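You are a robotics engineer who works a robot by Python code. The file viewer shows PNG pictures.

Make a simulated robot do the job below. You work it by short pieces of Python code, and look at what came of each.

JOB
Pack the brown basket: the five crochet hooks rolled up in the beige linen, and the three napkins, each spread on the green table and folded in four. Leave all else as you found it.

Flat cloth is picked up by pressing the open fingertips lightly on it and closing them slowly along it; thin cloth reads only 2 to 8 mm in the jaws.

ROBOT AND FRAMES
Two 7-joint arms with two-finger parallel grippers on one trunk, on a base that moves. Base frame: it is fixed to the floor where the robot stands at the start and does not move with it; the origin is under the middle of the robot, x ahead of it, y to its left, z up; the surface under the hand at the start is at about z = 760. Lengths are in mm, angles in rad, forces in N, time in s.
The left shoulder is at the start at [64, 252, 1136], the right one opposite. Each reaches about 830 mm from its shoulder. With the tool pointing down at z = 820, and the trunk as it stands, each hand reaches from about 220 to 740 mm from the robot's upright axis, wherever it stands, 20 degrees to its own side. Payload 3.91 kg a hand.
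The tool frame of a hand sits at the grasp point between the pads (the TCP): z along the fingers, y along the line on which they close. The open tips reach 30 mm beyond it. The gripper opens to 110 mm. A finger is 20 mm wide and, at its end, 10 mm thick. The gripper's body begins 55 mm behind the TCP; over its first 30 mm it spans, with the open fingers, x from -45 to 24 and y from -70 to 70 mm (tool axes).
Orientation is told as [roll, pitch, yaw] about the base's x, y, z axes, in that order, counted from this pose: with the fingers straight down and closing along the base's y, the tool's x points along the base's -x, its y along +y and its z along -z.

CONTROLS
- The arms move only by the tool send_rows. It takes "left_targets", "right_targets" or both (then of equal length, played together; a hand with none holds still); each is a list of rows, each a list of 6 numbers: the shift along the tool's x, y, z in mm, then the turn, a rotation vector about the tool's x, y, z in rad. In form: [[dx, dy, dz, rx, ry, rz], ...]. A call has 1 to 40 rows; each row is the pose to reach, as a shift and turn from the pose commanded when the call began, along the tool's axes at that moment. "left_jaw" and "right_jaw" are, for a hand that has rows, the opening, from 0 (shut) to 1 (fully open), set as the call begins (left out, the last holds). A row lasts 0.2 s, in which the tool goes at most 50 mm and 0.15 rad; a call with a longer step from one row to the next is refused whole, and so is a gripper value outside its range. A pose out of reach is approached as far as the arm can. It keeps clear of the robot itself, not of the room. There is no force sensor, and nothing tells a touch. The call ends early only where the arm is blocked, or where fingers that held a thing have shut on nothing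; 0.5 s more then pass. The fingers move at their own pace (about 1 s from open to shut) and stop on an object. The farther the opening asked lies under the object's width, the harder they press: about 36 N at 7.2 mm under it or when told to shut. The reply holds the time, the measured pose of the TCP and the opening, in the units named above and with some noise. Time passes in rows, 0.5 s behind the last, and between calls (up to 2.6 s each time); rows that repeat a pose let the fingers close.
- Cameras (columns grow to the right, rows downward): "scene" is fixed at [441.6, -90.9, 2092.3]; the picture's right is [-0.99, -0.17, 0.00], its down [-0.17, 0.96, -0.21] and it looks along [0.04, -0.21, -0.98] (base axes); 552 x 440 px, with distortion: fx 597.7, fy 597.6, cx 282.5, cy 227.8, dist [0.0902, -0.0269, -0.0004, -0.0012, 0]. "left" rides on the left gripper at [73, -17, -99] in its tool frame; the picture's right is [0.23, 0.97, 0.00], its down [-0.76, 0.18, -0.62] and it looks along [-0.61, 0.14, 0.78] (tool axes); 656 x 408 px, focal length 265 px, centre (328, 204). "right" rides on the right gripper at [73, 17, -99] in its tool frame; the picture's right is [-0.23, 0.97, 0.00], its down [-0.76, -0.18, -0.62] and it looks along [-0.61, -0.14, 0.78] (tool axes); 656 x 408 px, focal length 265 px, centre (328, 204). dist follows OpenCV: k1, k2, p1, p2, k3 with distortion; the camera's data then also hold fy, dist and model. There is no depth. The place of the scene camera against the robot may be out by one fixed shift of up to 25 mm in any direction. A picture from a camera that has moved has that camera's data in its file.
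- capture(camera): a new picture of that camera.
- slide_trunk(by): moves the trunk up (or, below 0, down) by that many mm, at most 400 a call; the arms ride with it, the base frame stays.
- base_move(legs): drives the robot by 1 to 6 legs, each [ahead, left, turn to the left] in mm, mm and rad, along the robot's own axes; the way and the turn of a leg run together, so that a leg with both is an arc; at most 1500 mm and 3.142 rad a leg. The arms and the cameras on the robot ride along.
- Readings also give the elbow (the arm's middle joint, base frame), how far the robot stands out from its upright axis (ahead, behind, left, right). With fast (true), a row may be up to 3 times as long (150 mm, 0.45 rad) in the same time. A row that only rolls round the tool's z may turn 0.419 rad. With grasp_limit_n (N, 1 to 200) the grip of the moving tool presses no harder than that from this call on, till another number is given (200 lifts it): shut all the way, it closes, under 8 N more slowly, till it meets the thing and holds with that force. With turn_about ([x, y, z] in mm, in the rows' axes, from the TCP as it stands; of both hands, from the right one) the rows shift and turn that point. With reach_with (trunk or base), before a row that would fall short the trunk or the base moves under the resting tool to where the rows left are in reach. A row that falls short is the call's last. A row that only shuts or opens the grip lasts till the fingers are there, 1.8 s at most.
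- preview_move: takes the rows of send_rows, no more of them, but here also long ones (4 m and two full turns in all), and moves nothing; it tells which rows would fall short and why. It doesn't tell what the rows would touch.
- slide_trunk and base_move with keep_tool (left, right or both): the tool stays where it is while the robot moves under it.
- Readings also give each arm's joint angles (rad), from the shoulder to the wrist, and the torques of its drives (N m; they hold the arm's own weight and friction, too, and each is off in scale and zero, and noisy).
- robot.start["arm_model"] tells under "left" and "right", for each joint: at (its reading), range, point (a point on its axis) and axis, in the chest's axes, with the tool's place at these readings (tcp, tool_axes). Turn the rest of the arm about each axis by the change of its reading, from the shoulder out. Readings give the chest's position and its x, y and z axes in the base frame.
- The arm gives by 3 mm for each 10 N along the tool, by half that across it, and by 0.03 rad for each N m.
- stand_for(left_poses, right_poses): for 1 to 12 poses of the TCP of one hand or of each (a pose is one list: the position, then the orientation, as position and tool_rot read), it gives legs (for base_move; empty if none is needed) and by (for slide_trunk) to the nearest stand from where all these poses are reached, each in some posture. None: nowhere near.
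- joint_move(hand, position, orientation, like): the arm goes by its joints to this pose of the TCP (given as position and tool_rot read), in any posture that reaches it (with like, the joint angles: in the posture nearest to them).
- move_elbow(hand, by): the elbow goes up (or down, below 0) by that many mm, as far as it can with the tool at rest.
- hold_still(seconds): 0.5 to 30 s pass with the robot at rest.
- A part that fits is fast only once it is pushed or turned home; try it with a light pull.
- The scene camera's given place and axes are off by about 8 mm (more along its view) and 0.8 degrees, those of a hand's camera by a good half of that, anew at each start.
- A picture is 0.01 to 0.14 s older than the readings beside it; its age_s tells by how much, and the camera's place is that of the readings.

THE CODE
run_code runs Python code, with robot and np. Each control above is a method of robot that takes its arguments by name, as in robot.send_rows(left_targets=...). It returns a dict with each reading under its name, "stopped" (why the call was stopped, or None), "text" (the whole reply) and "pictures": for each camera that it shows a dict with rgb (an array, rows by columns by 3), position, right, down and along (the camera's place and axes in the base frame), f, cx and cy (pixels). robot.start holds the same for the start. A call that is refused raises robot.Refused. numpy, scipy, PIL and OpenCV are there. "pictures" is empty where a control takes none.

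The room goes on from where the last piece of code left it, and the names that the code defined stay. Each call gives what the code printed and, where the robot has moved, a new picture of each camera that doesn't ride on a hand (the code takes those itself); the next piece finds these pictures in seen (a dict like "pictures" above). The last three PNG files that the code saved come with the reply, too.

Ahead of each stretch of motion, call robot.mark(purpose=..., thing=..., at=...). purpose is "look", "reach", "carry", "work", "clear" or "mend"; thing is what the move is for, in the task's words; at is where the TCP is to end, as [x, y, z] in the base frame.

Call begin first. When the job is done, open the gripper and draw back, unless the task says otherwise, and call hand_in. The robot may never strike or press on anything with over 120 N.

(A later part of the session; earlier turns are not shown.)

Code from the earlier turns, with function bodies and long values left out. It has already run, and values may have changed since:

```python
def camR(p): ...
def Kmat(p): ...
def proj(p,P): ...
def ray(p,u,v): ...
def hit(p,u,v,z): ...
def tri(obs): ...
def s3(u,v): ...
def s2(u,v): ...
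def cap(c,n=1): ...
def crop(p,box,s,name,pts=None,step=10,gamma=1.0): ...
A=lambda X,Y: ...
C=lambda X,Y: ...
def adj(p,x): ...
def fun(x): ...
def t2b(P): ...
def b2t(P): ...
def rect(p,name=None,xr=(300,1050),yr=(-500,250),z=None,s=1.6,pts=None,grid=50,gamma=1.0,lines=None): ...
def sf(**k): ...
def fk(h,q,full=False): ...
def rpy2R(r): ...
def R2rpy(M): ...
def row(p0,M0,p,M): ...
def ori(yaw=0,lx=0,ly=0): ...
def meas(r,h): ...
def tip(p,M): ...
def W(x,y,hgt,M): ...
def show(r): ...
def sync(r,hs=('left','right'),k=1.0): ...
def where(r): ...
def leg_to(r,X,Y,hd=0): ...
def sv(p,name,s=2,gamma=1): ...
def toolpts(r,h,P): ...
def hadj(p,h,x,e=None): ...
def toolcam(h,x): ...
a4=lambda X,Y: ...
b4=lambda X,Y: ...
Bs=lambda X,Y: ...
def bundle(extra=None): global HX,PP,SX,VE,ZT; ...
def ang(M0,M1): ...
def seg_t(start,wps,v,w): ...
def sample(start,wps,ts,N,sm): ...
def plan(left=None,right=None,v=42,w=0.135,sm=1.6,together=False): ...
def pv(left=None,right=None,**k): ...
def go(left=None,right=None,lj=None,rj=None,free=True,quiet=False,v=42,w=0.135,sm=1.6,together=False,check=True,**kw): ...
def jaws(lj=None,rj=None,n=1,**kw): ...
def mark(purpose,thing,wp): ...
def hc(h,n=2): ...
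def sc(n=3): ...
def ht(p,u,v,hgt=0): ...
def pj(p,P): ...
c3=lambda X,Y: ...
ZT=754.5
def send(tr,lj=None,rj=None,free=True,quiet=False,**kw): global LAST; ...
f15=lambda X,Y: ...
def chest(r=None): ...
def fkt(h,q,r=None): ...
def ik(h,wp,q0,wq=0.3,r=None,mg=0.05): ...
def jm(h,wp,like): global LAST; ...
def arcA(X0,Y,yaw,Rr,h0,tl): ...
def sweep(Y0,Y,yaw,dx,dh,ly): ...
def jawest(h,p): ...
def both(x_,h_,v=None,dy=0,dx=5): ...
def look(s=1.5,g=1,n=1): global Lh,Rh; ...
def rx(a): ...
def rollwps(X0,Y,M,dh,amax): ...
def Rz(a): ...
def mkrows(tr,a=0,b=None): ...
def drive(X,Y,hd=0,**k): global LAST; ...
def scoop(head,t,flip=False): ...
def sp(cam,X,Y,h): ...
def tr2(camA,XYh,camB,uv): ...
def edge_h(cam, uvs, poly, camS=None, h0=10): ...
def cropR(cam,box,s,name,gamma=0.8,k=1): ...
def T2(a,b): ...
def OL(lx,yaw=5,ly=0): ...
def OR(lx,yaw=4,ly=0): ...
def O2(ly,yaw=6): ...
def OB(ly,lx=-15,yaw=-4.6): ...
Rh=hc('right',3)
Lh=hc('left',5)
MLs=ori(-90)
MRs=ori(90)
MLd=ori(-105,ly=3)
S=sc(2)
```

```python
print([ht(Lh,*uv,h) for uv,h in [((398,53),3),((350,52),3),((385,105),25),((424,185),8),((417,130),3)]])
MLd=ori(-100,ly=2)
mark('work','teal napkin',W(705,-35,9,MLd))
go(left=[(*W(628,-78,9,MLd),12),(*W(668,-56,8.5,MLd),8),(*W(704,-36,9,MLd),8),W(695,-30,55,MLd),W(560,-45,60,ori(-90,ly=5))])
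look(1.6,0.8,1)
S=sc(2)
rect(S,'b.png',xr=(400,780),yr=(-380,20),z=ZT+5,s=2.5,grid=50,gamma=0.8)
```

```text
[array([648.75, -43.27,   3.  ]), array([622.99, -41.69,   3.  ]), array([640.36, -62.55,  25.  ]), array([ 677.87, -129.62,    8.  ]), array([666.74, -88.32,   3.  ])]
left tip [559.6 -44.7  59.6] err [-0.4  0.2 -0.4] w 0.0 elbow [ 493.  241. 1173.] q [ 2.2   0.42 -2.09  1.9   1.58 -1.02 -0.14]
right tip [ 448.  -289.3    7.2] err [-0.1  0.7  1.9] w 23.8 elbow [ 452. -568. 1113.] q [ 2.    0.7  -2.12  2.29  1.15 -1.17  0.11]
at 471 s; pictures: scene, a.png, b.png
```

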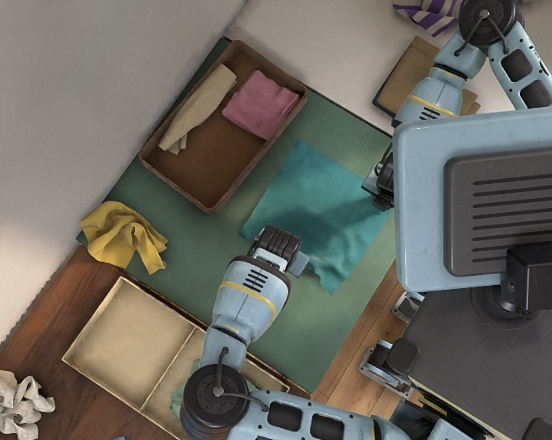

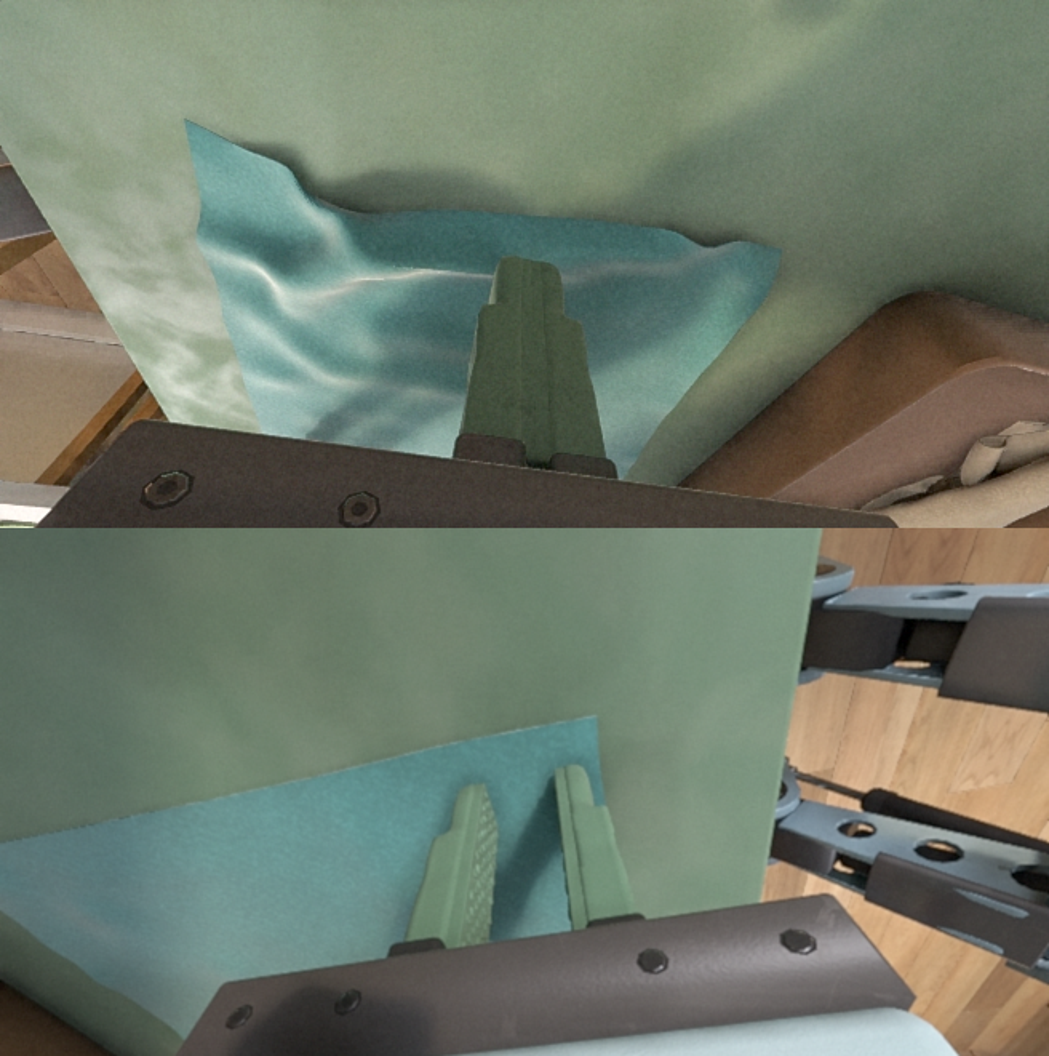

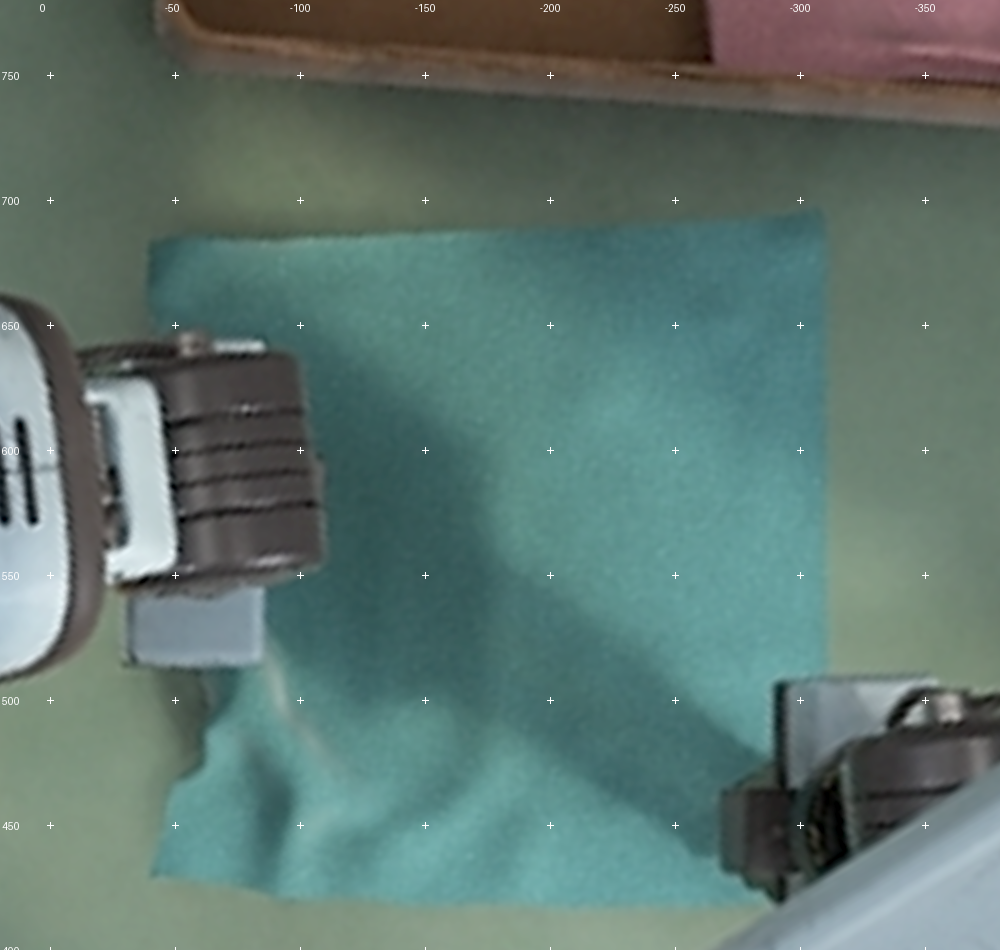

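```python
D_=ht(Lh,116,75,2); C_=ht(Rh,373,117,6)
print(D_,ht(Lh,124,145,2),C_,ht(Rh,378,170,6))
MLp=Rz(-6)@ori(-90,lx=-1); MRp=ori(90,lx=-1)
wl=W(D_[0]+15,D_[1]-16,22,MLp); wr=W(C_[0]+16,C_[1]+14,24,MRp)
mark('reach','teal napkin',wl)
go([W(470,-55,45,MLp),wl],[(*W(448,-290,22,MRp),5),wr],v=25,lj=42,rj=None)
jaws(None,42,n=1)
look(1.6,0.8,2)
S=sc(2)
rect(S,'b.png',xr=(400,780),yr=(-380,20),z=ZT+5,s=2.5,grid=50,gamma=0.8)
```

```text
[425.32 -42.06   2.  ] [415.47 -94.19   2.  ] [ 418.94 -313.75    6.  ] [ 419.57 -282.06    6.  ]
left tip [439.8 -58.3  21.7] err [-0.6 -0.3 -0.3] w 41.7 elbow [ 507.  196. 1156.] q [ 2.15  0.27 -2.17  2.19  1.29 -1.06  0.29]
right tip [ 434.9 -299.2   23.6] err [-0.1  0.5 -0.4] w 23.8 elbow [ 442. -583. 1120.] q [ 2.04  0.75 -2.12  2.38  1.13 -1.2   0.14]
left tip [440.  -58.2  21.9] err [-0.4 -0.2 -0.1] w 41.7 elbow [ 507.  196. 1156.] q [ 2.15  0.27 -2.17  2.19  1.29 -1.06  0.29]
right tip [ 434.8 -299.3   23.6] err [-0.2  0.4 -0.4] w 41.9 elbow [ 442. -583. 1120.] q [ 2.04  0.75 -2.12  2.38  1.13 -1.2   0.14]
at 474 s; pictures: scene, a.png, b.png
```

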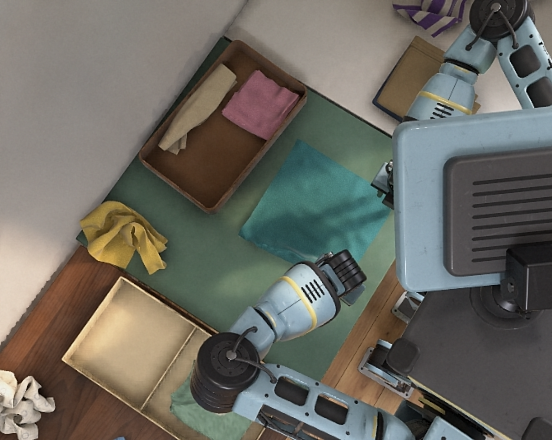

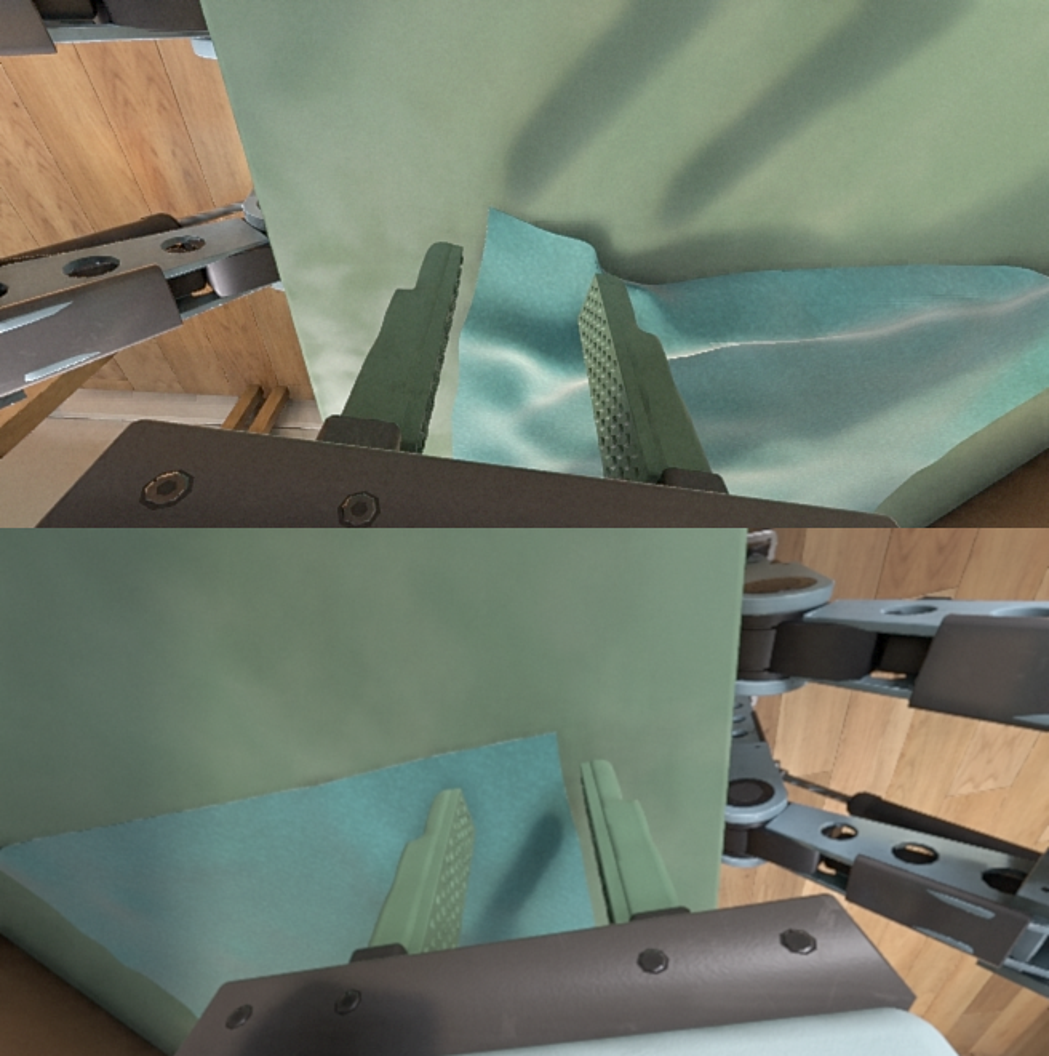

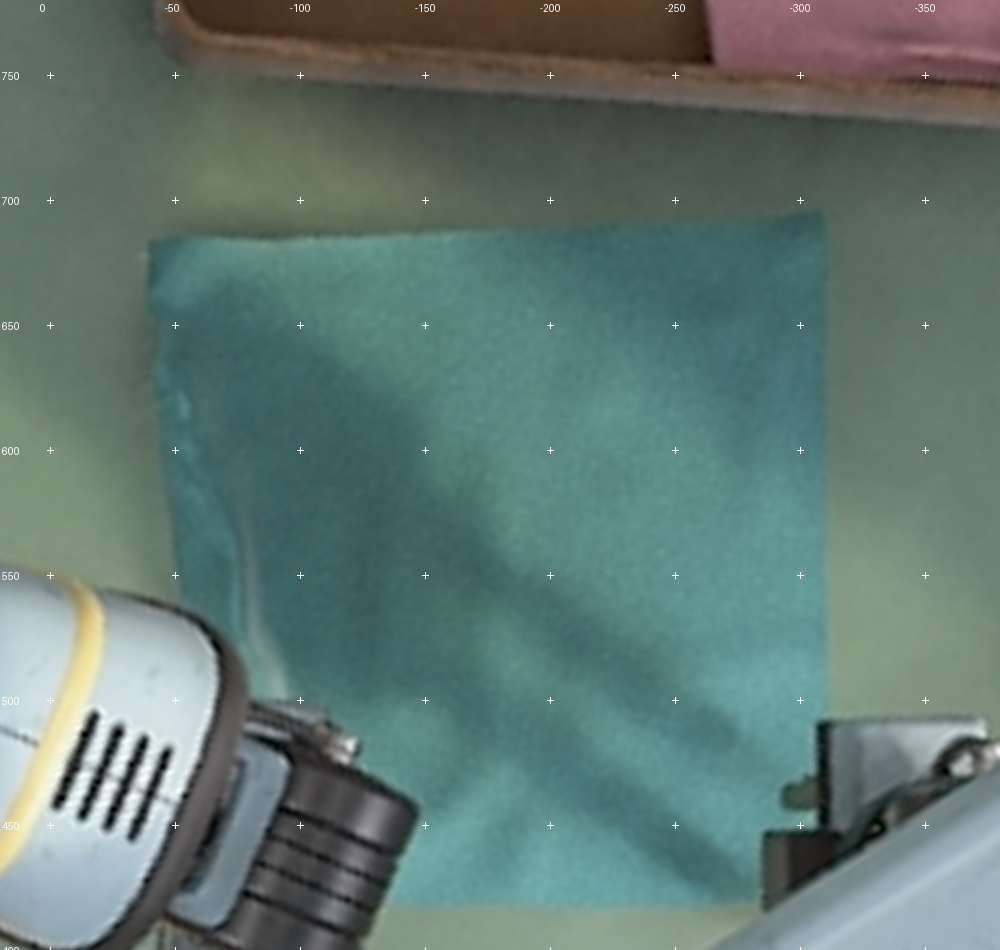

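```python
D_=ht(Lh,306,130,2); C_=ht(Rh,347,128,6)
print(D_,ht(Lh,296,185,2),C_,ht(Rh,368,245,6))
MLp=Rz(-8)@ori(-90,lx=-3); MRp=ori(90,lx=-3)
wl=W(D_[0]+13.5,D_[1]-17,2.8,MLp); wr=W(C_[0]+16,C_[1]+15,4.3,MRp)
mark('reach','teal napkin',wl)
go([(*wl,5)],[(*wr,5)],lj=43,rj=43)
jaws(0,0,n=3,grasp_limit_n=7)
jaws(0,0,n=1,grasp_limit_n=25)
look(1.6,0.8,1)
S=sc(2)
rect(S,'b.png',xr=(400,780),yr=(-380,20),z=ZT+5,s=2.5,grid=50,gamma=0.8)
```

```text
[426.73 -41.72   2.  ] [422.84 -78.45   2.  ] [ 420.2 -314.4    6. ] [ 420.26 -213.05    6.  ]
left tip [440.5 -58.7   5.7] err [0.3 0.  2.9] w 41.6 elbow [ 508.  192. 1145.] q [ 2.12  0.26 -2.2   2.18  1.2  -1.05  0.3 ]
right tip [ 435.8 -299.1    7. ] err [-0.3  0.3  2.7] w 41.6 elbow [ 443. -579. 1108.] q [ 1.99  0.74 -2.14  2.36  1.04 -1.2   0.17]
left tip [440.4 -59.    5.2] err [ 0.2 -0.2  2.4] w 11.8 elbow [ 509.  190. 1147.] q [ 2.13  0.25 -2.21  2.19  1.2  -1.04  0.31]
right tip [ 436.5 -299.1    6.9] err [0.1 0.3 2.5] w 2.2 elbow [ 444. -579. 1110.] q [ 2.    0.74 -2.15  2.37  1.03 -1.19  0.19]
left tip [440.5 -59.1   5.7] err [ 0.2 -0.3  2.9] w 2.0 elbow [ 509.  190. 1147.] q [ 2.13  0.25 -2.21  2.19  1.2  -1.04  0.31]
right tip [ 436.5 -298.8    6.7] err [0.2 0.7 2.4] w 2.1 elbow [ 445. -578. 1110.] q [ 2.    0.73 -2.15  2.37  1.04 -1.19  0.19]
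at 480 s; pictures: scene, a.png, b.png
```

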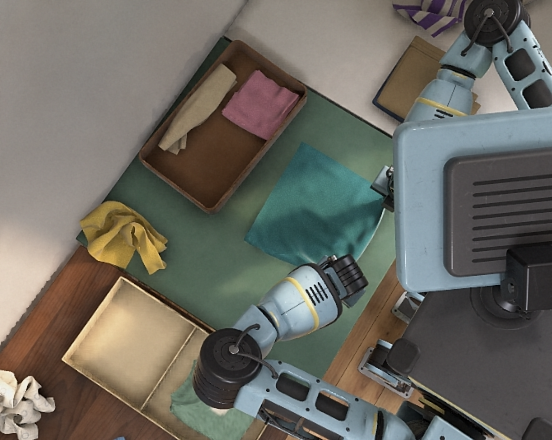

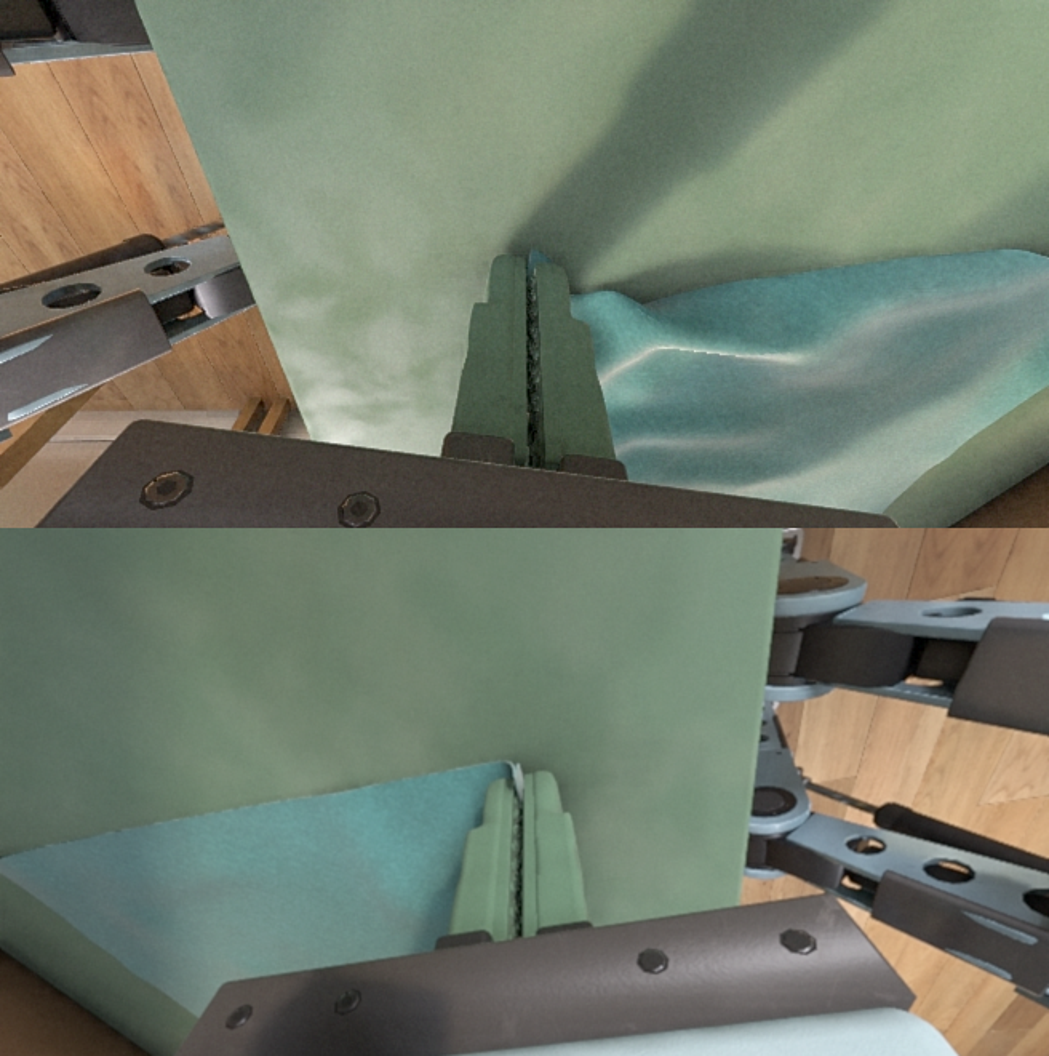

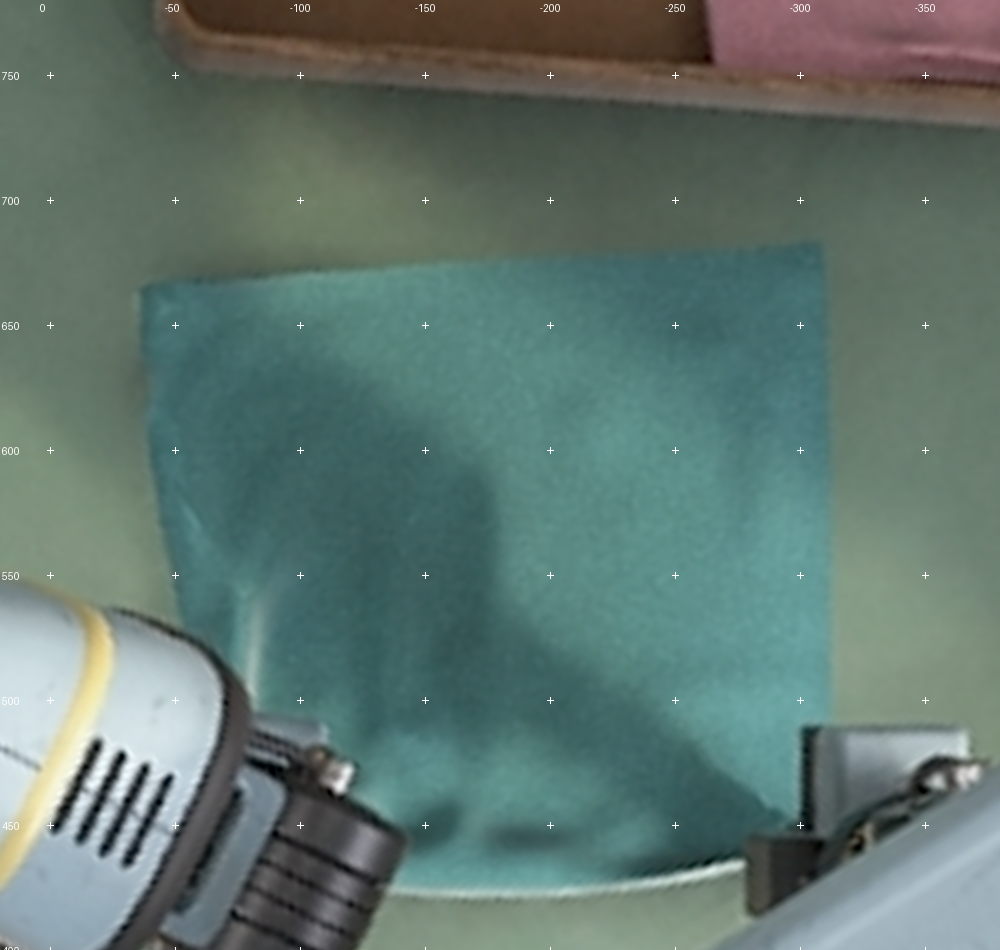

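```python
Lw=[(*W(440,-56,35,OL(0,-4)),14),W(475,-53,85,OL(8,0)),W(535,-52,98,OL(15,3)),W(597,-51,63,OL(20,3)),(*W(630,-50,22,OL(20,3)),14)]
Rw=[(*W(440,-299,37,OR(0,0)),14),W(482,-297,87,OR(8,1)),W(552,-296,102,OR(15,3)),W(622,-294,67,OR(20,3)),(*W(656,-293,24,OR(19,3)),14)]
mark('work','teal napkin',Rw[-1])
go(Lw,Rw,v=20,together=True)
look(1.6,0.8,1)
S=sc(2)
rect(S,'b.png',xr=(480,780),yr=(-380,20),z=ZT+5,s=2.5,grid=50,gamma=0.8)
```

```text
left tip [629.6 -50.1  21.9] err [-0.5 -0.1 -0.1] w 2.0 elbow [ 511.  163. 1102.] q [ 1.97  0.18 -1.98  1.12  1.99 -1.37 -0.68]
right tip [ 656.2 -292.7   23.7] err [ 0.2  0.3 -0.3] w 2.1 elbow [ 500. -464. 1098.] q [ 1.95  0.36 -1.92  1.12  1.88 -1.45 -0.92]
at 485 s; pictures: scene, a.png, b.png
```

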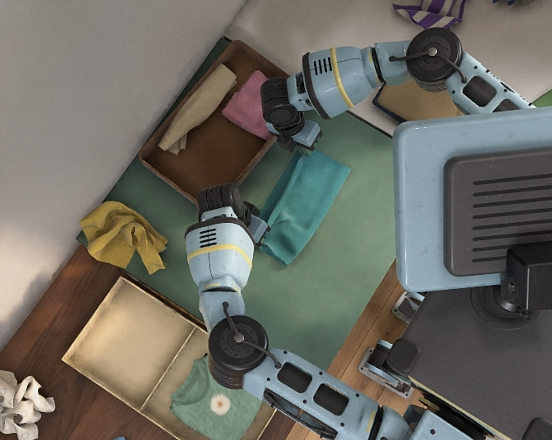

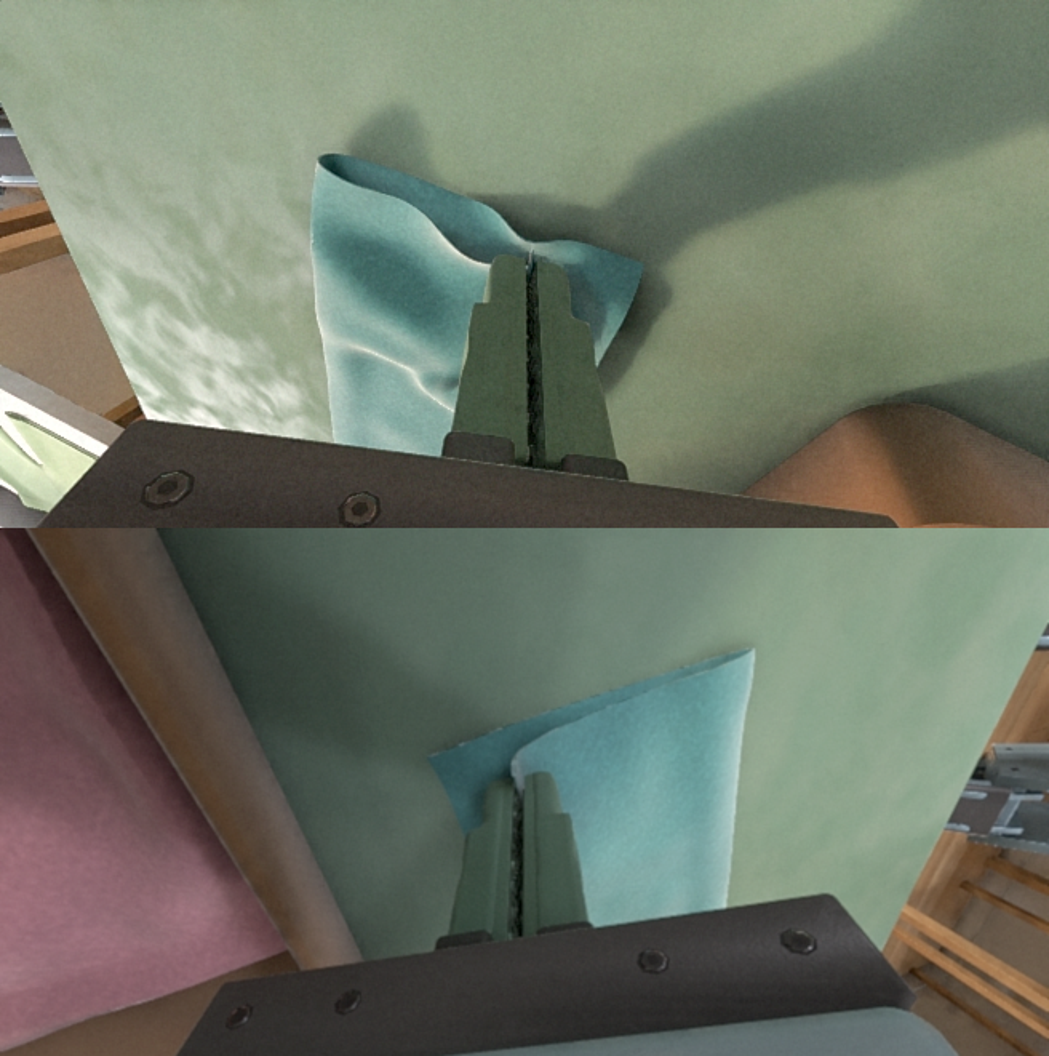

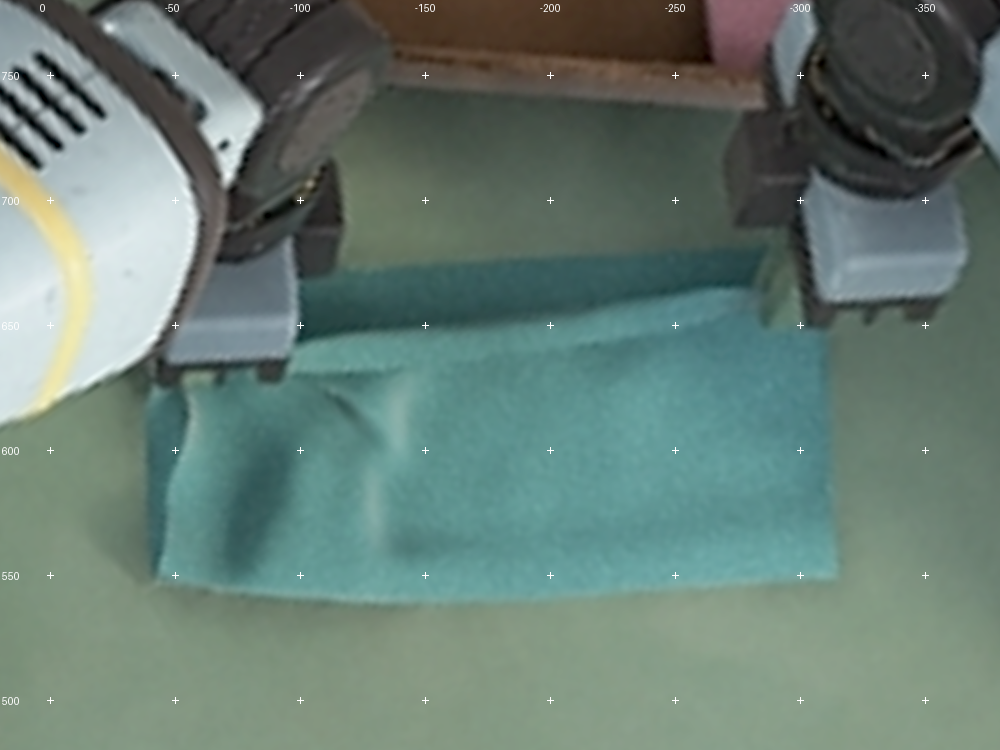

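```python
mark('clear','teal napkin',W(695,-300,60,OR(0)))
go([(*W(631,-50,16,OL(10,3)),2)],[(*W(657,-294,19,OR(10,3)),2)],lj=20,rj=20,together=True,w=0.05,quiet=True)
go([(*W(660,-46,12.5,OL(0,3)),7),(*W(692,-42,13,OL(0,3)),9),W(680,-35,60,OL(0,3))],[(*W(678,-294,15.5,OR(0,3)),7),(*W(702,-294,16.5,OR(0,3)),9),W(695,-300,60,OR(0,3))],together=True)
look(1.6,0.8,1)
S=sc(2)
rect(S,'b.png',xr=(480,780),yr=(-380,20),z=ZT+5,s=2.5,grid=50,gamma=0.8)
```

```text
left tip [679.7 -35.1  60.2] err [-0.2 -0.   0.2] w 20.0 elbow [ 508.  192. 1154.] q [ 2.14  0.27 -2.05  1.36  1.78 -1.15 -0.5 ]
right tip [ 695.1 -299.6   60.7] err [0.2 0.2 0.7] w 20.2 elbow [ 489. -505. 1139.] q [ 2.09  0.49 -1.96  1.4   1.69 -1.21 -0.74]
at 489 s; pictures: scene, a.png, b.png
```

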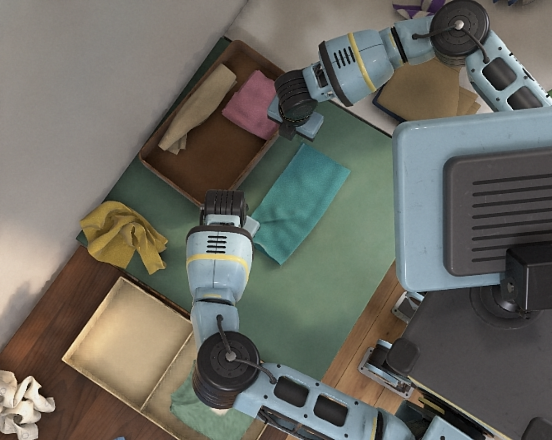

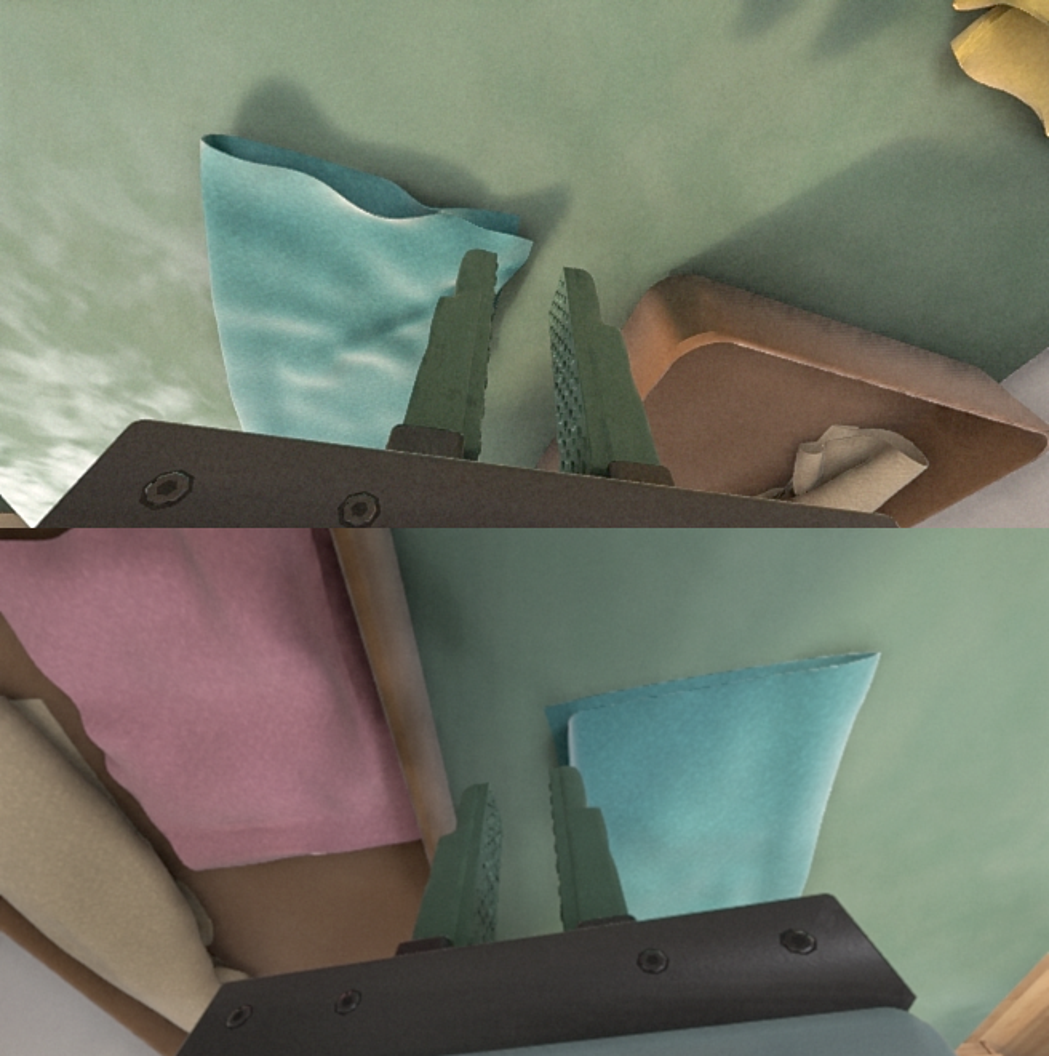

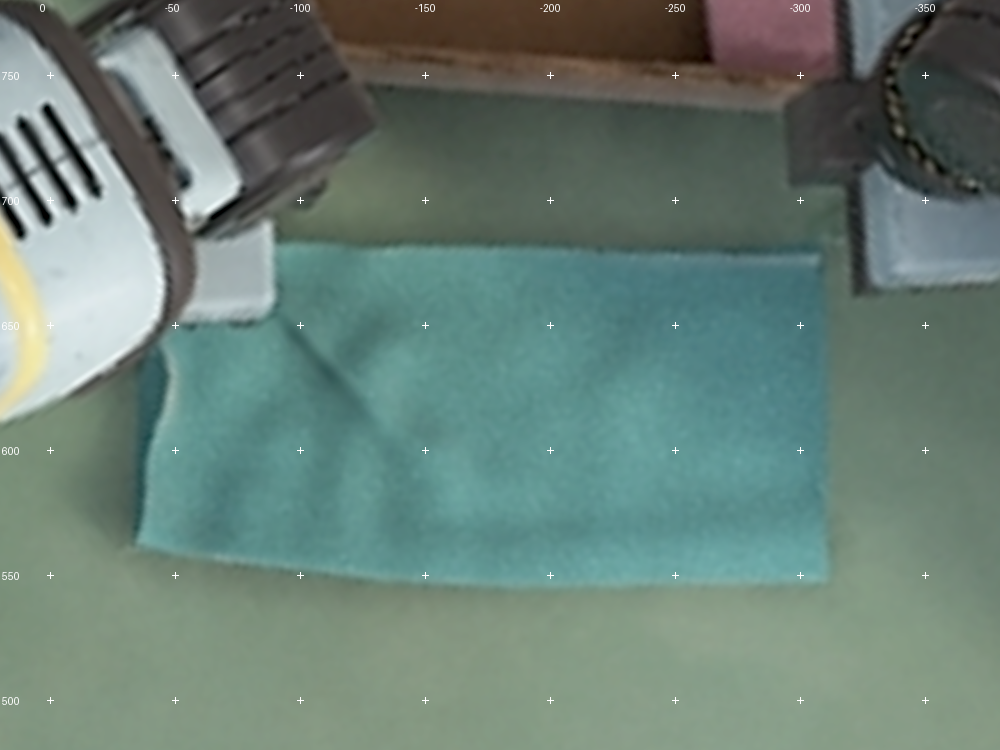

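```python
M2=Rz(1)@ori(0,ly=-3.5)
wr=W(608,-291,24,M2)
mark('reach','teal napkin',wr)
MY=Rz(0)@ori(-90,lx=-20,ly=5)
go([W(700,40,130,ori(-90,lx=-10,ly=5)),W(775,150,140,MY)],[W(650,-300,55,ori(45)),wr],rj=47,lj=42)
look(1.6,0.8,2)
print([ht(Rh,u_,v_,8) for u_,v_ in [(256,51),(289,150),(323,246)]])
S=sc(3)
rect(S,'b.png',xr=(480,780),yr=(-380,20),z=ZT+5,s=2.5,grid=50,gamma=0.8)
```

```text
left tip [774.2 150.4 140.1] err [-0.6  0.4  0.1] w 42.0 elbow [ 447.  325. 1183.] q [ 2.26  0.7  -2.04  1.43  1.63 -0.95 -0.85]
right tip [ 607.7 -291.4   23.6] err [-0.3 -0.4 -0.4] w 47.0 elbow [ 469. -544. 1134.] q [ 2.08  0.61 -2.05  1.76  1.54 -1.06  1.13]
[array([ 543.7 , -313.06,    8.  ]), array([ 597.37, -312.64,    8.  ]), array([ 683.81, -310.41,    8.  ])]
at 492 s; pictures: scene, a.png, b.png
```

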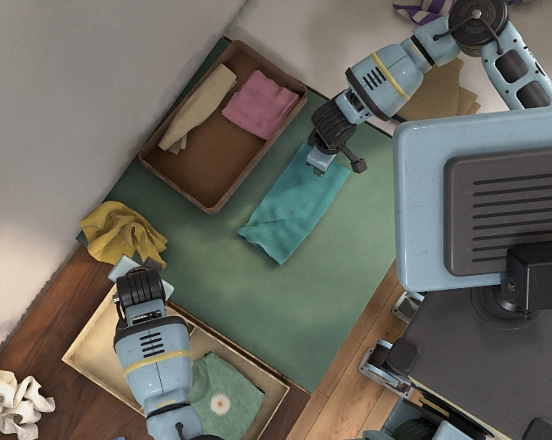

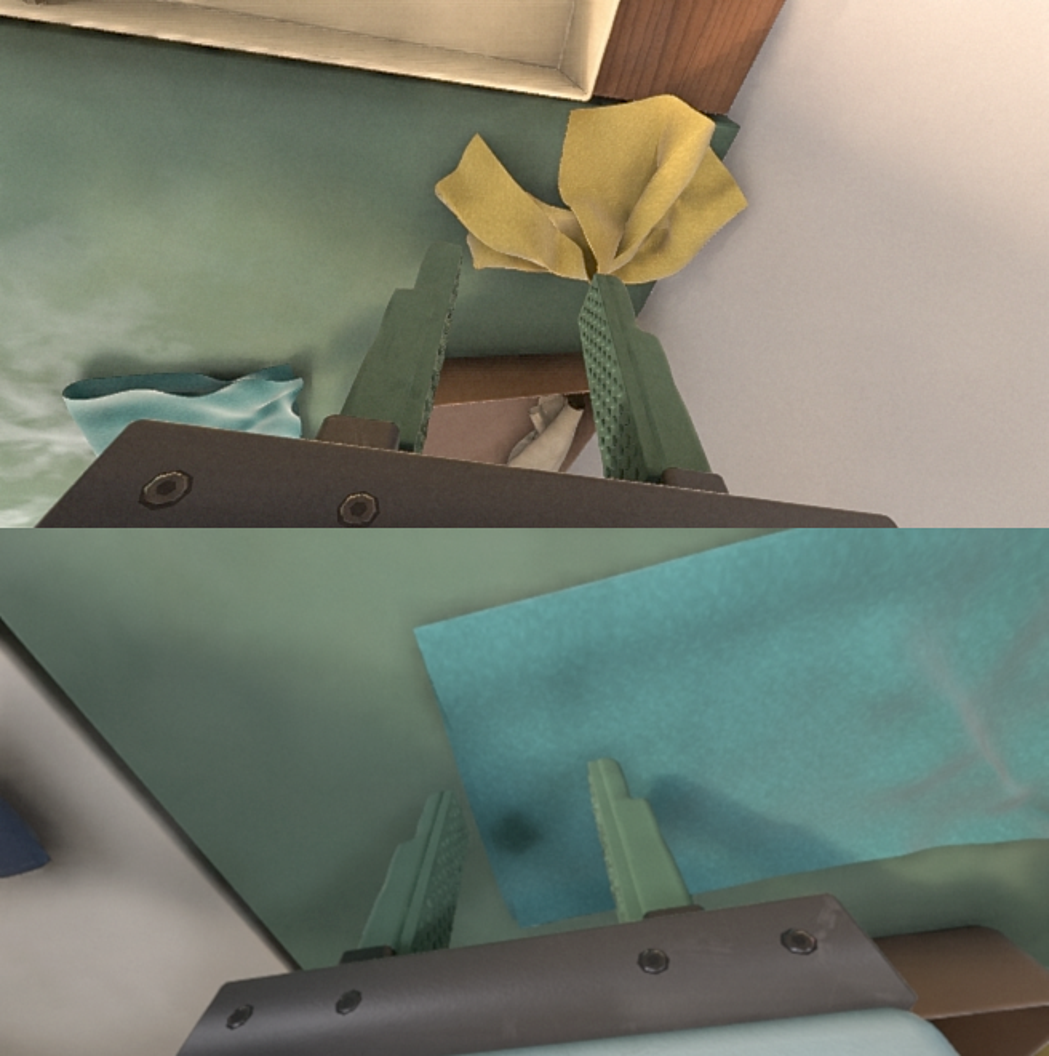

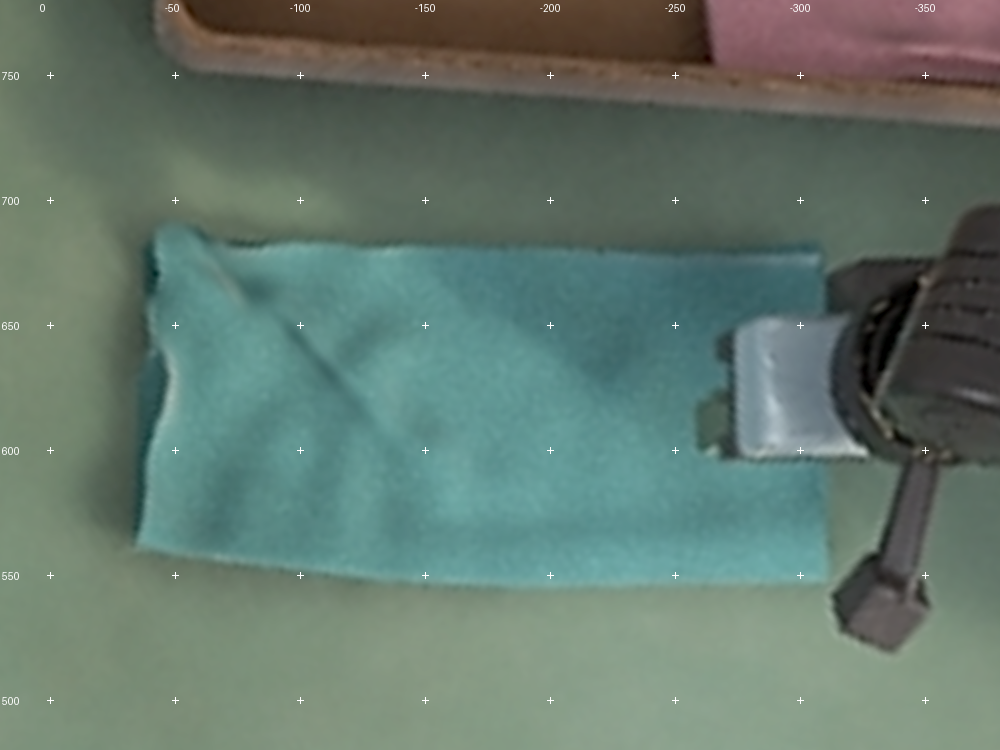

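```python
LhY=Lh
go(right=[(*W(609,-294,5.4,M2),5)])
jaws(None,0,n=3,grasp_limit_n=7.8)
jaws(None,0,n=1,grasp_limit_n=25)
mark('work','teal napkin',W(618,-55,28,O2(20,-3)))
go(right=[(*W(609,-290,35,O2(-2,0)),10),W(610,-265,70,O2(4,0))],v=18)
look(1.6,0.8,1)
S=sc(2)
rect(S,'b.png',xr=(480,780),yr=(-380,20),z=ZT+5,s=2.5,grid=50,gamma=0.8)
```

```text
left tip [773.8 150.2 140.6] err [-1.1  0.2  0.6] w 42.0 elbow [ 447.  326. 1184.] q [ 2.26  0.7  -2.04  1.43  1.63 -0.95 -0.85]
right tip [ 609.  -293.4    9.1] err [-0.1  0.7  3.7] w 47.0 elbow [ 471. -540. 1129.] q [ 2.06  0.6  -2.08  1.73  1.53 -1.03  1.12]
left tip [774.  150.1 140.3] err [-0.8  0.1  0.3] w 42.0 elbow [ 447.  326. 1184.] q [ 2.26  0.7  -2.04  1.43  1.63 -0.95 -0.85]
right tip [ 609.8 -293.7    8.4] err [0.7 0.1 3. ] w 5.9 elbow [ 469. -543. 1127.] q [ 2.05  0.61 -2.07  1.73  1.53 -1.02  1.11]
left tip [774.1 150.2 140.2] err [-0.8  0.2  0.2] w 42.0 elbow [ 447.  326. 1183.] q [ 2.26  0.7  -2.04  1.43  1.63 -0.95 -0.85]
right tip [ 609.6 -293.1    8.4] err [0.5 0.8 3. ] w 4.6 elbow [ 471. -541. 1127.] q [ 2.05  0.6  -2.07  1.73  1.53 -1.03  1.11]
left tip [774.1 149.9 139.5] err [-0.7 -0.1 -0.5] w 42.0 elbow [ 447.  326. 1182.] q [ 2.27  0.71 -2.04  1.43  1.63 -0.96 -0.85]
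right tip [ 609.6 -265.1   69.6] err [-0.3 -0.1 -0.4] w 4.6 elbow [ 488. -504. 1167.] q [ 2.19  0.48 -2.05  1.75  1.62 -1.22  1.24]
at 501 s; pictures: scene, a.png, b.png
```

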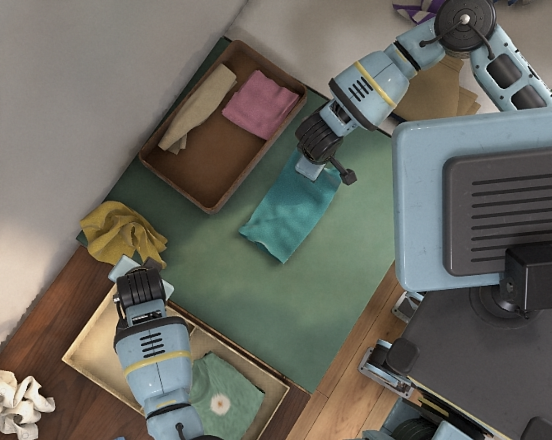

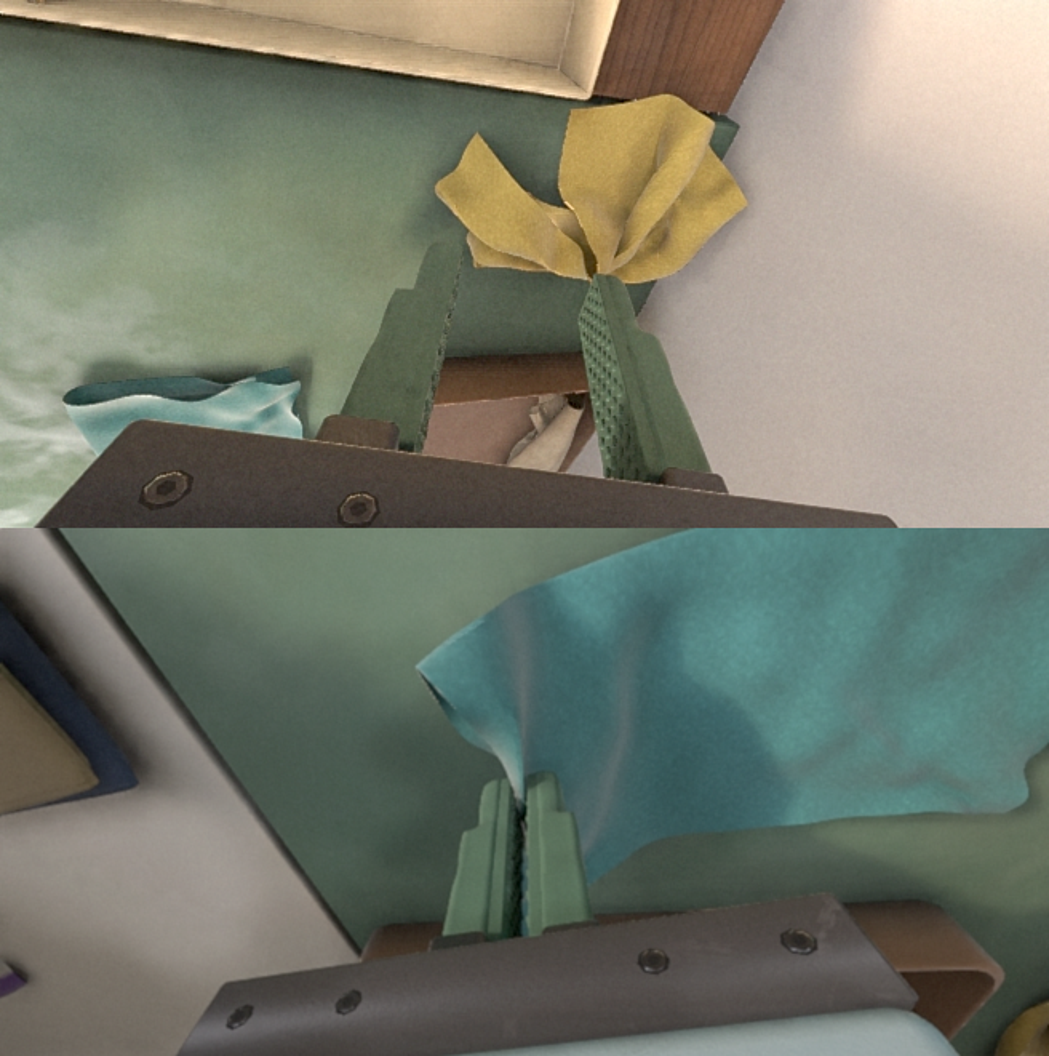

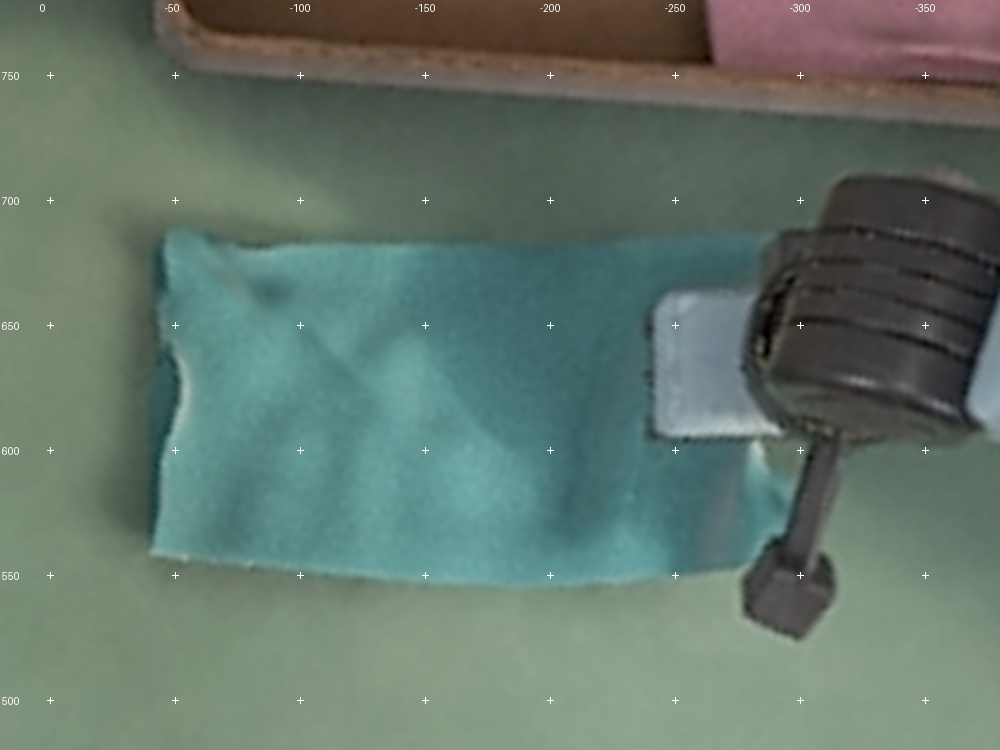

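```python
go(right=[W(611,-215,104,O2(10,-1)),W(613,-150,100,O2(17,-2)),W(615,-100,60,O2(22,-2)),(*W(616,-70,27,O2(24,-2)),12)],v=18,quiet=True)
Rh=hc('right',1); sv(Rh,'c.png',1.4,0.8)
mark('clear','teal napkin',W(612,-150,65,O2(0,-2)))
go(right=[(*W(616,-69,21,O2(14,-2)),2)],rj=20,w=0.05,quiet=True)
go(right=[(*W(616,-46,18,O2(3,-2)),6),(*W(616,-20,19,O2(0,-2)),8),(*W(616,-22,60,O2(0,-2)),20),W(614,-160,65,O2(-2,-2))])
look(1.6,0.8,1)
S=sc(2)
rect(S,'b.png',xr=(480,780),yr=(-280,40),z=ZT+5,s=3,grid=50,gamma=0.8)
```

```text
left tip [774.  150.4 139.9] err [-0.8  0.4 -0.1] w 42.0 elbow [ 447.  326. 1183.] q [ 2.26  0.7  -2.04  1.43  1.63 -0.96 -0.85]
right tip [ 613.5 -159.6   65.6] err [-0.6  0.4  0.6] w 20.4 elbow [ 497. -453. 1063.] q [ 1.81  0.33 -1.56  1.6   1.36 -1.48  1.32]
at 510 s; pictures: scene, c.png, a.png, b.png
```

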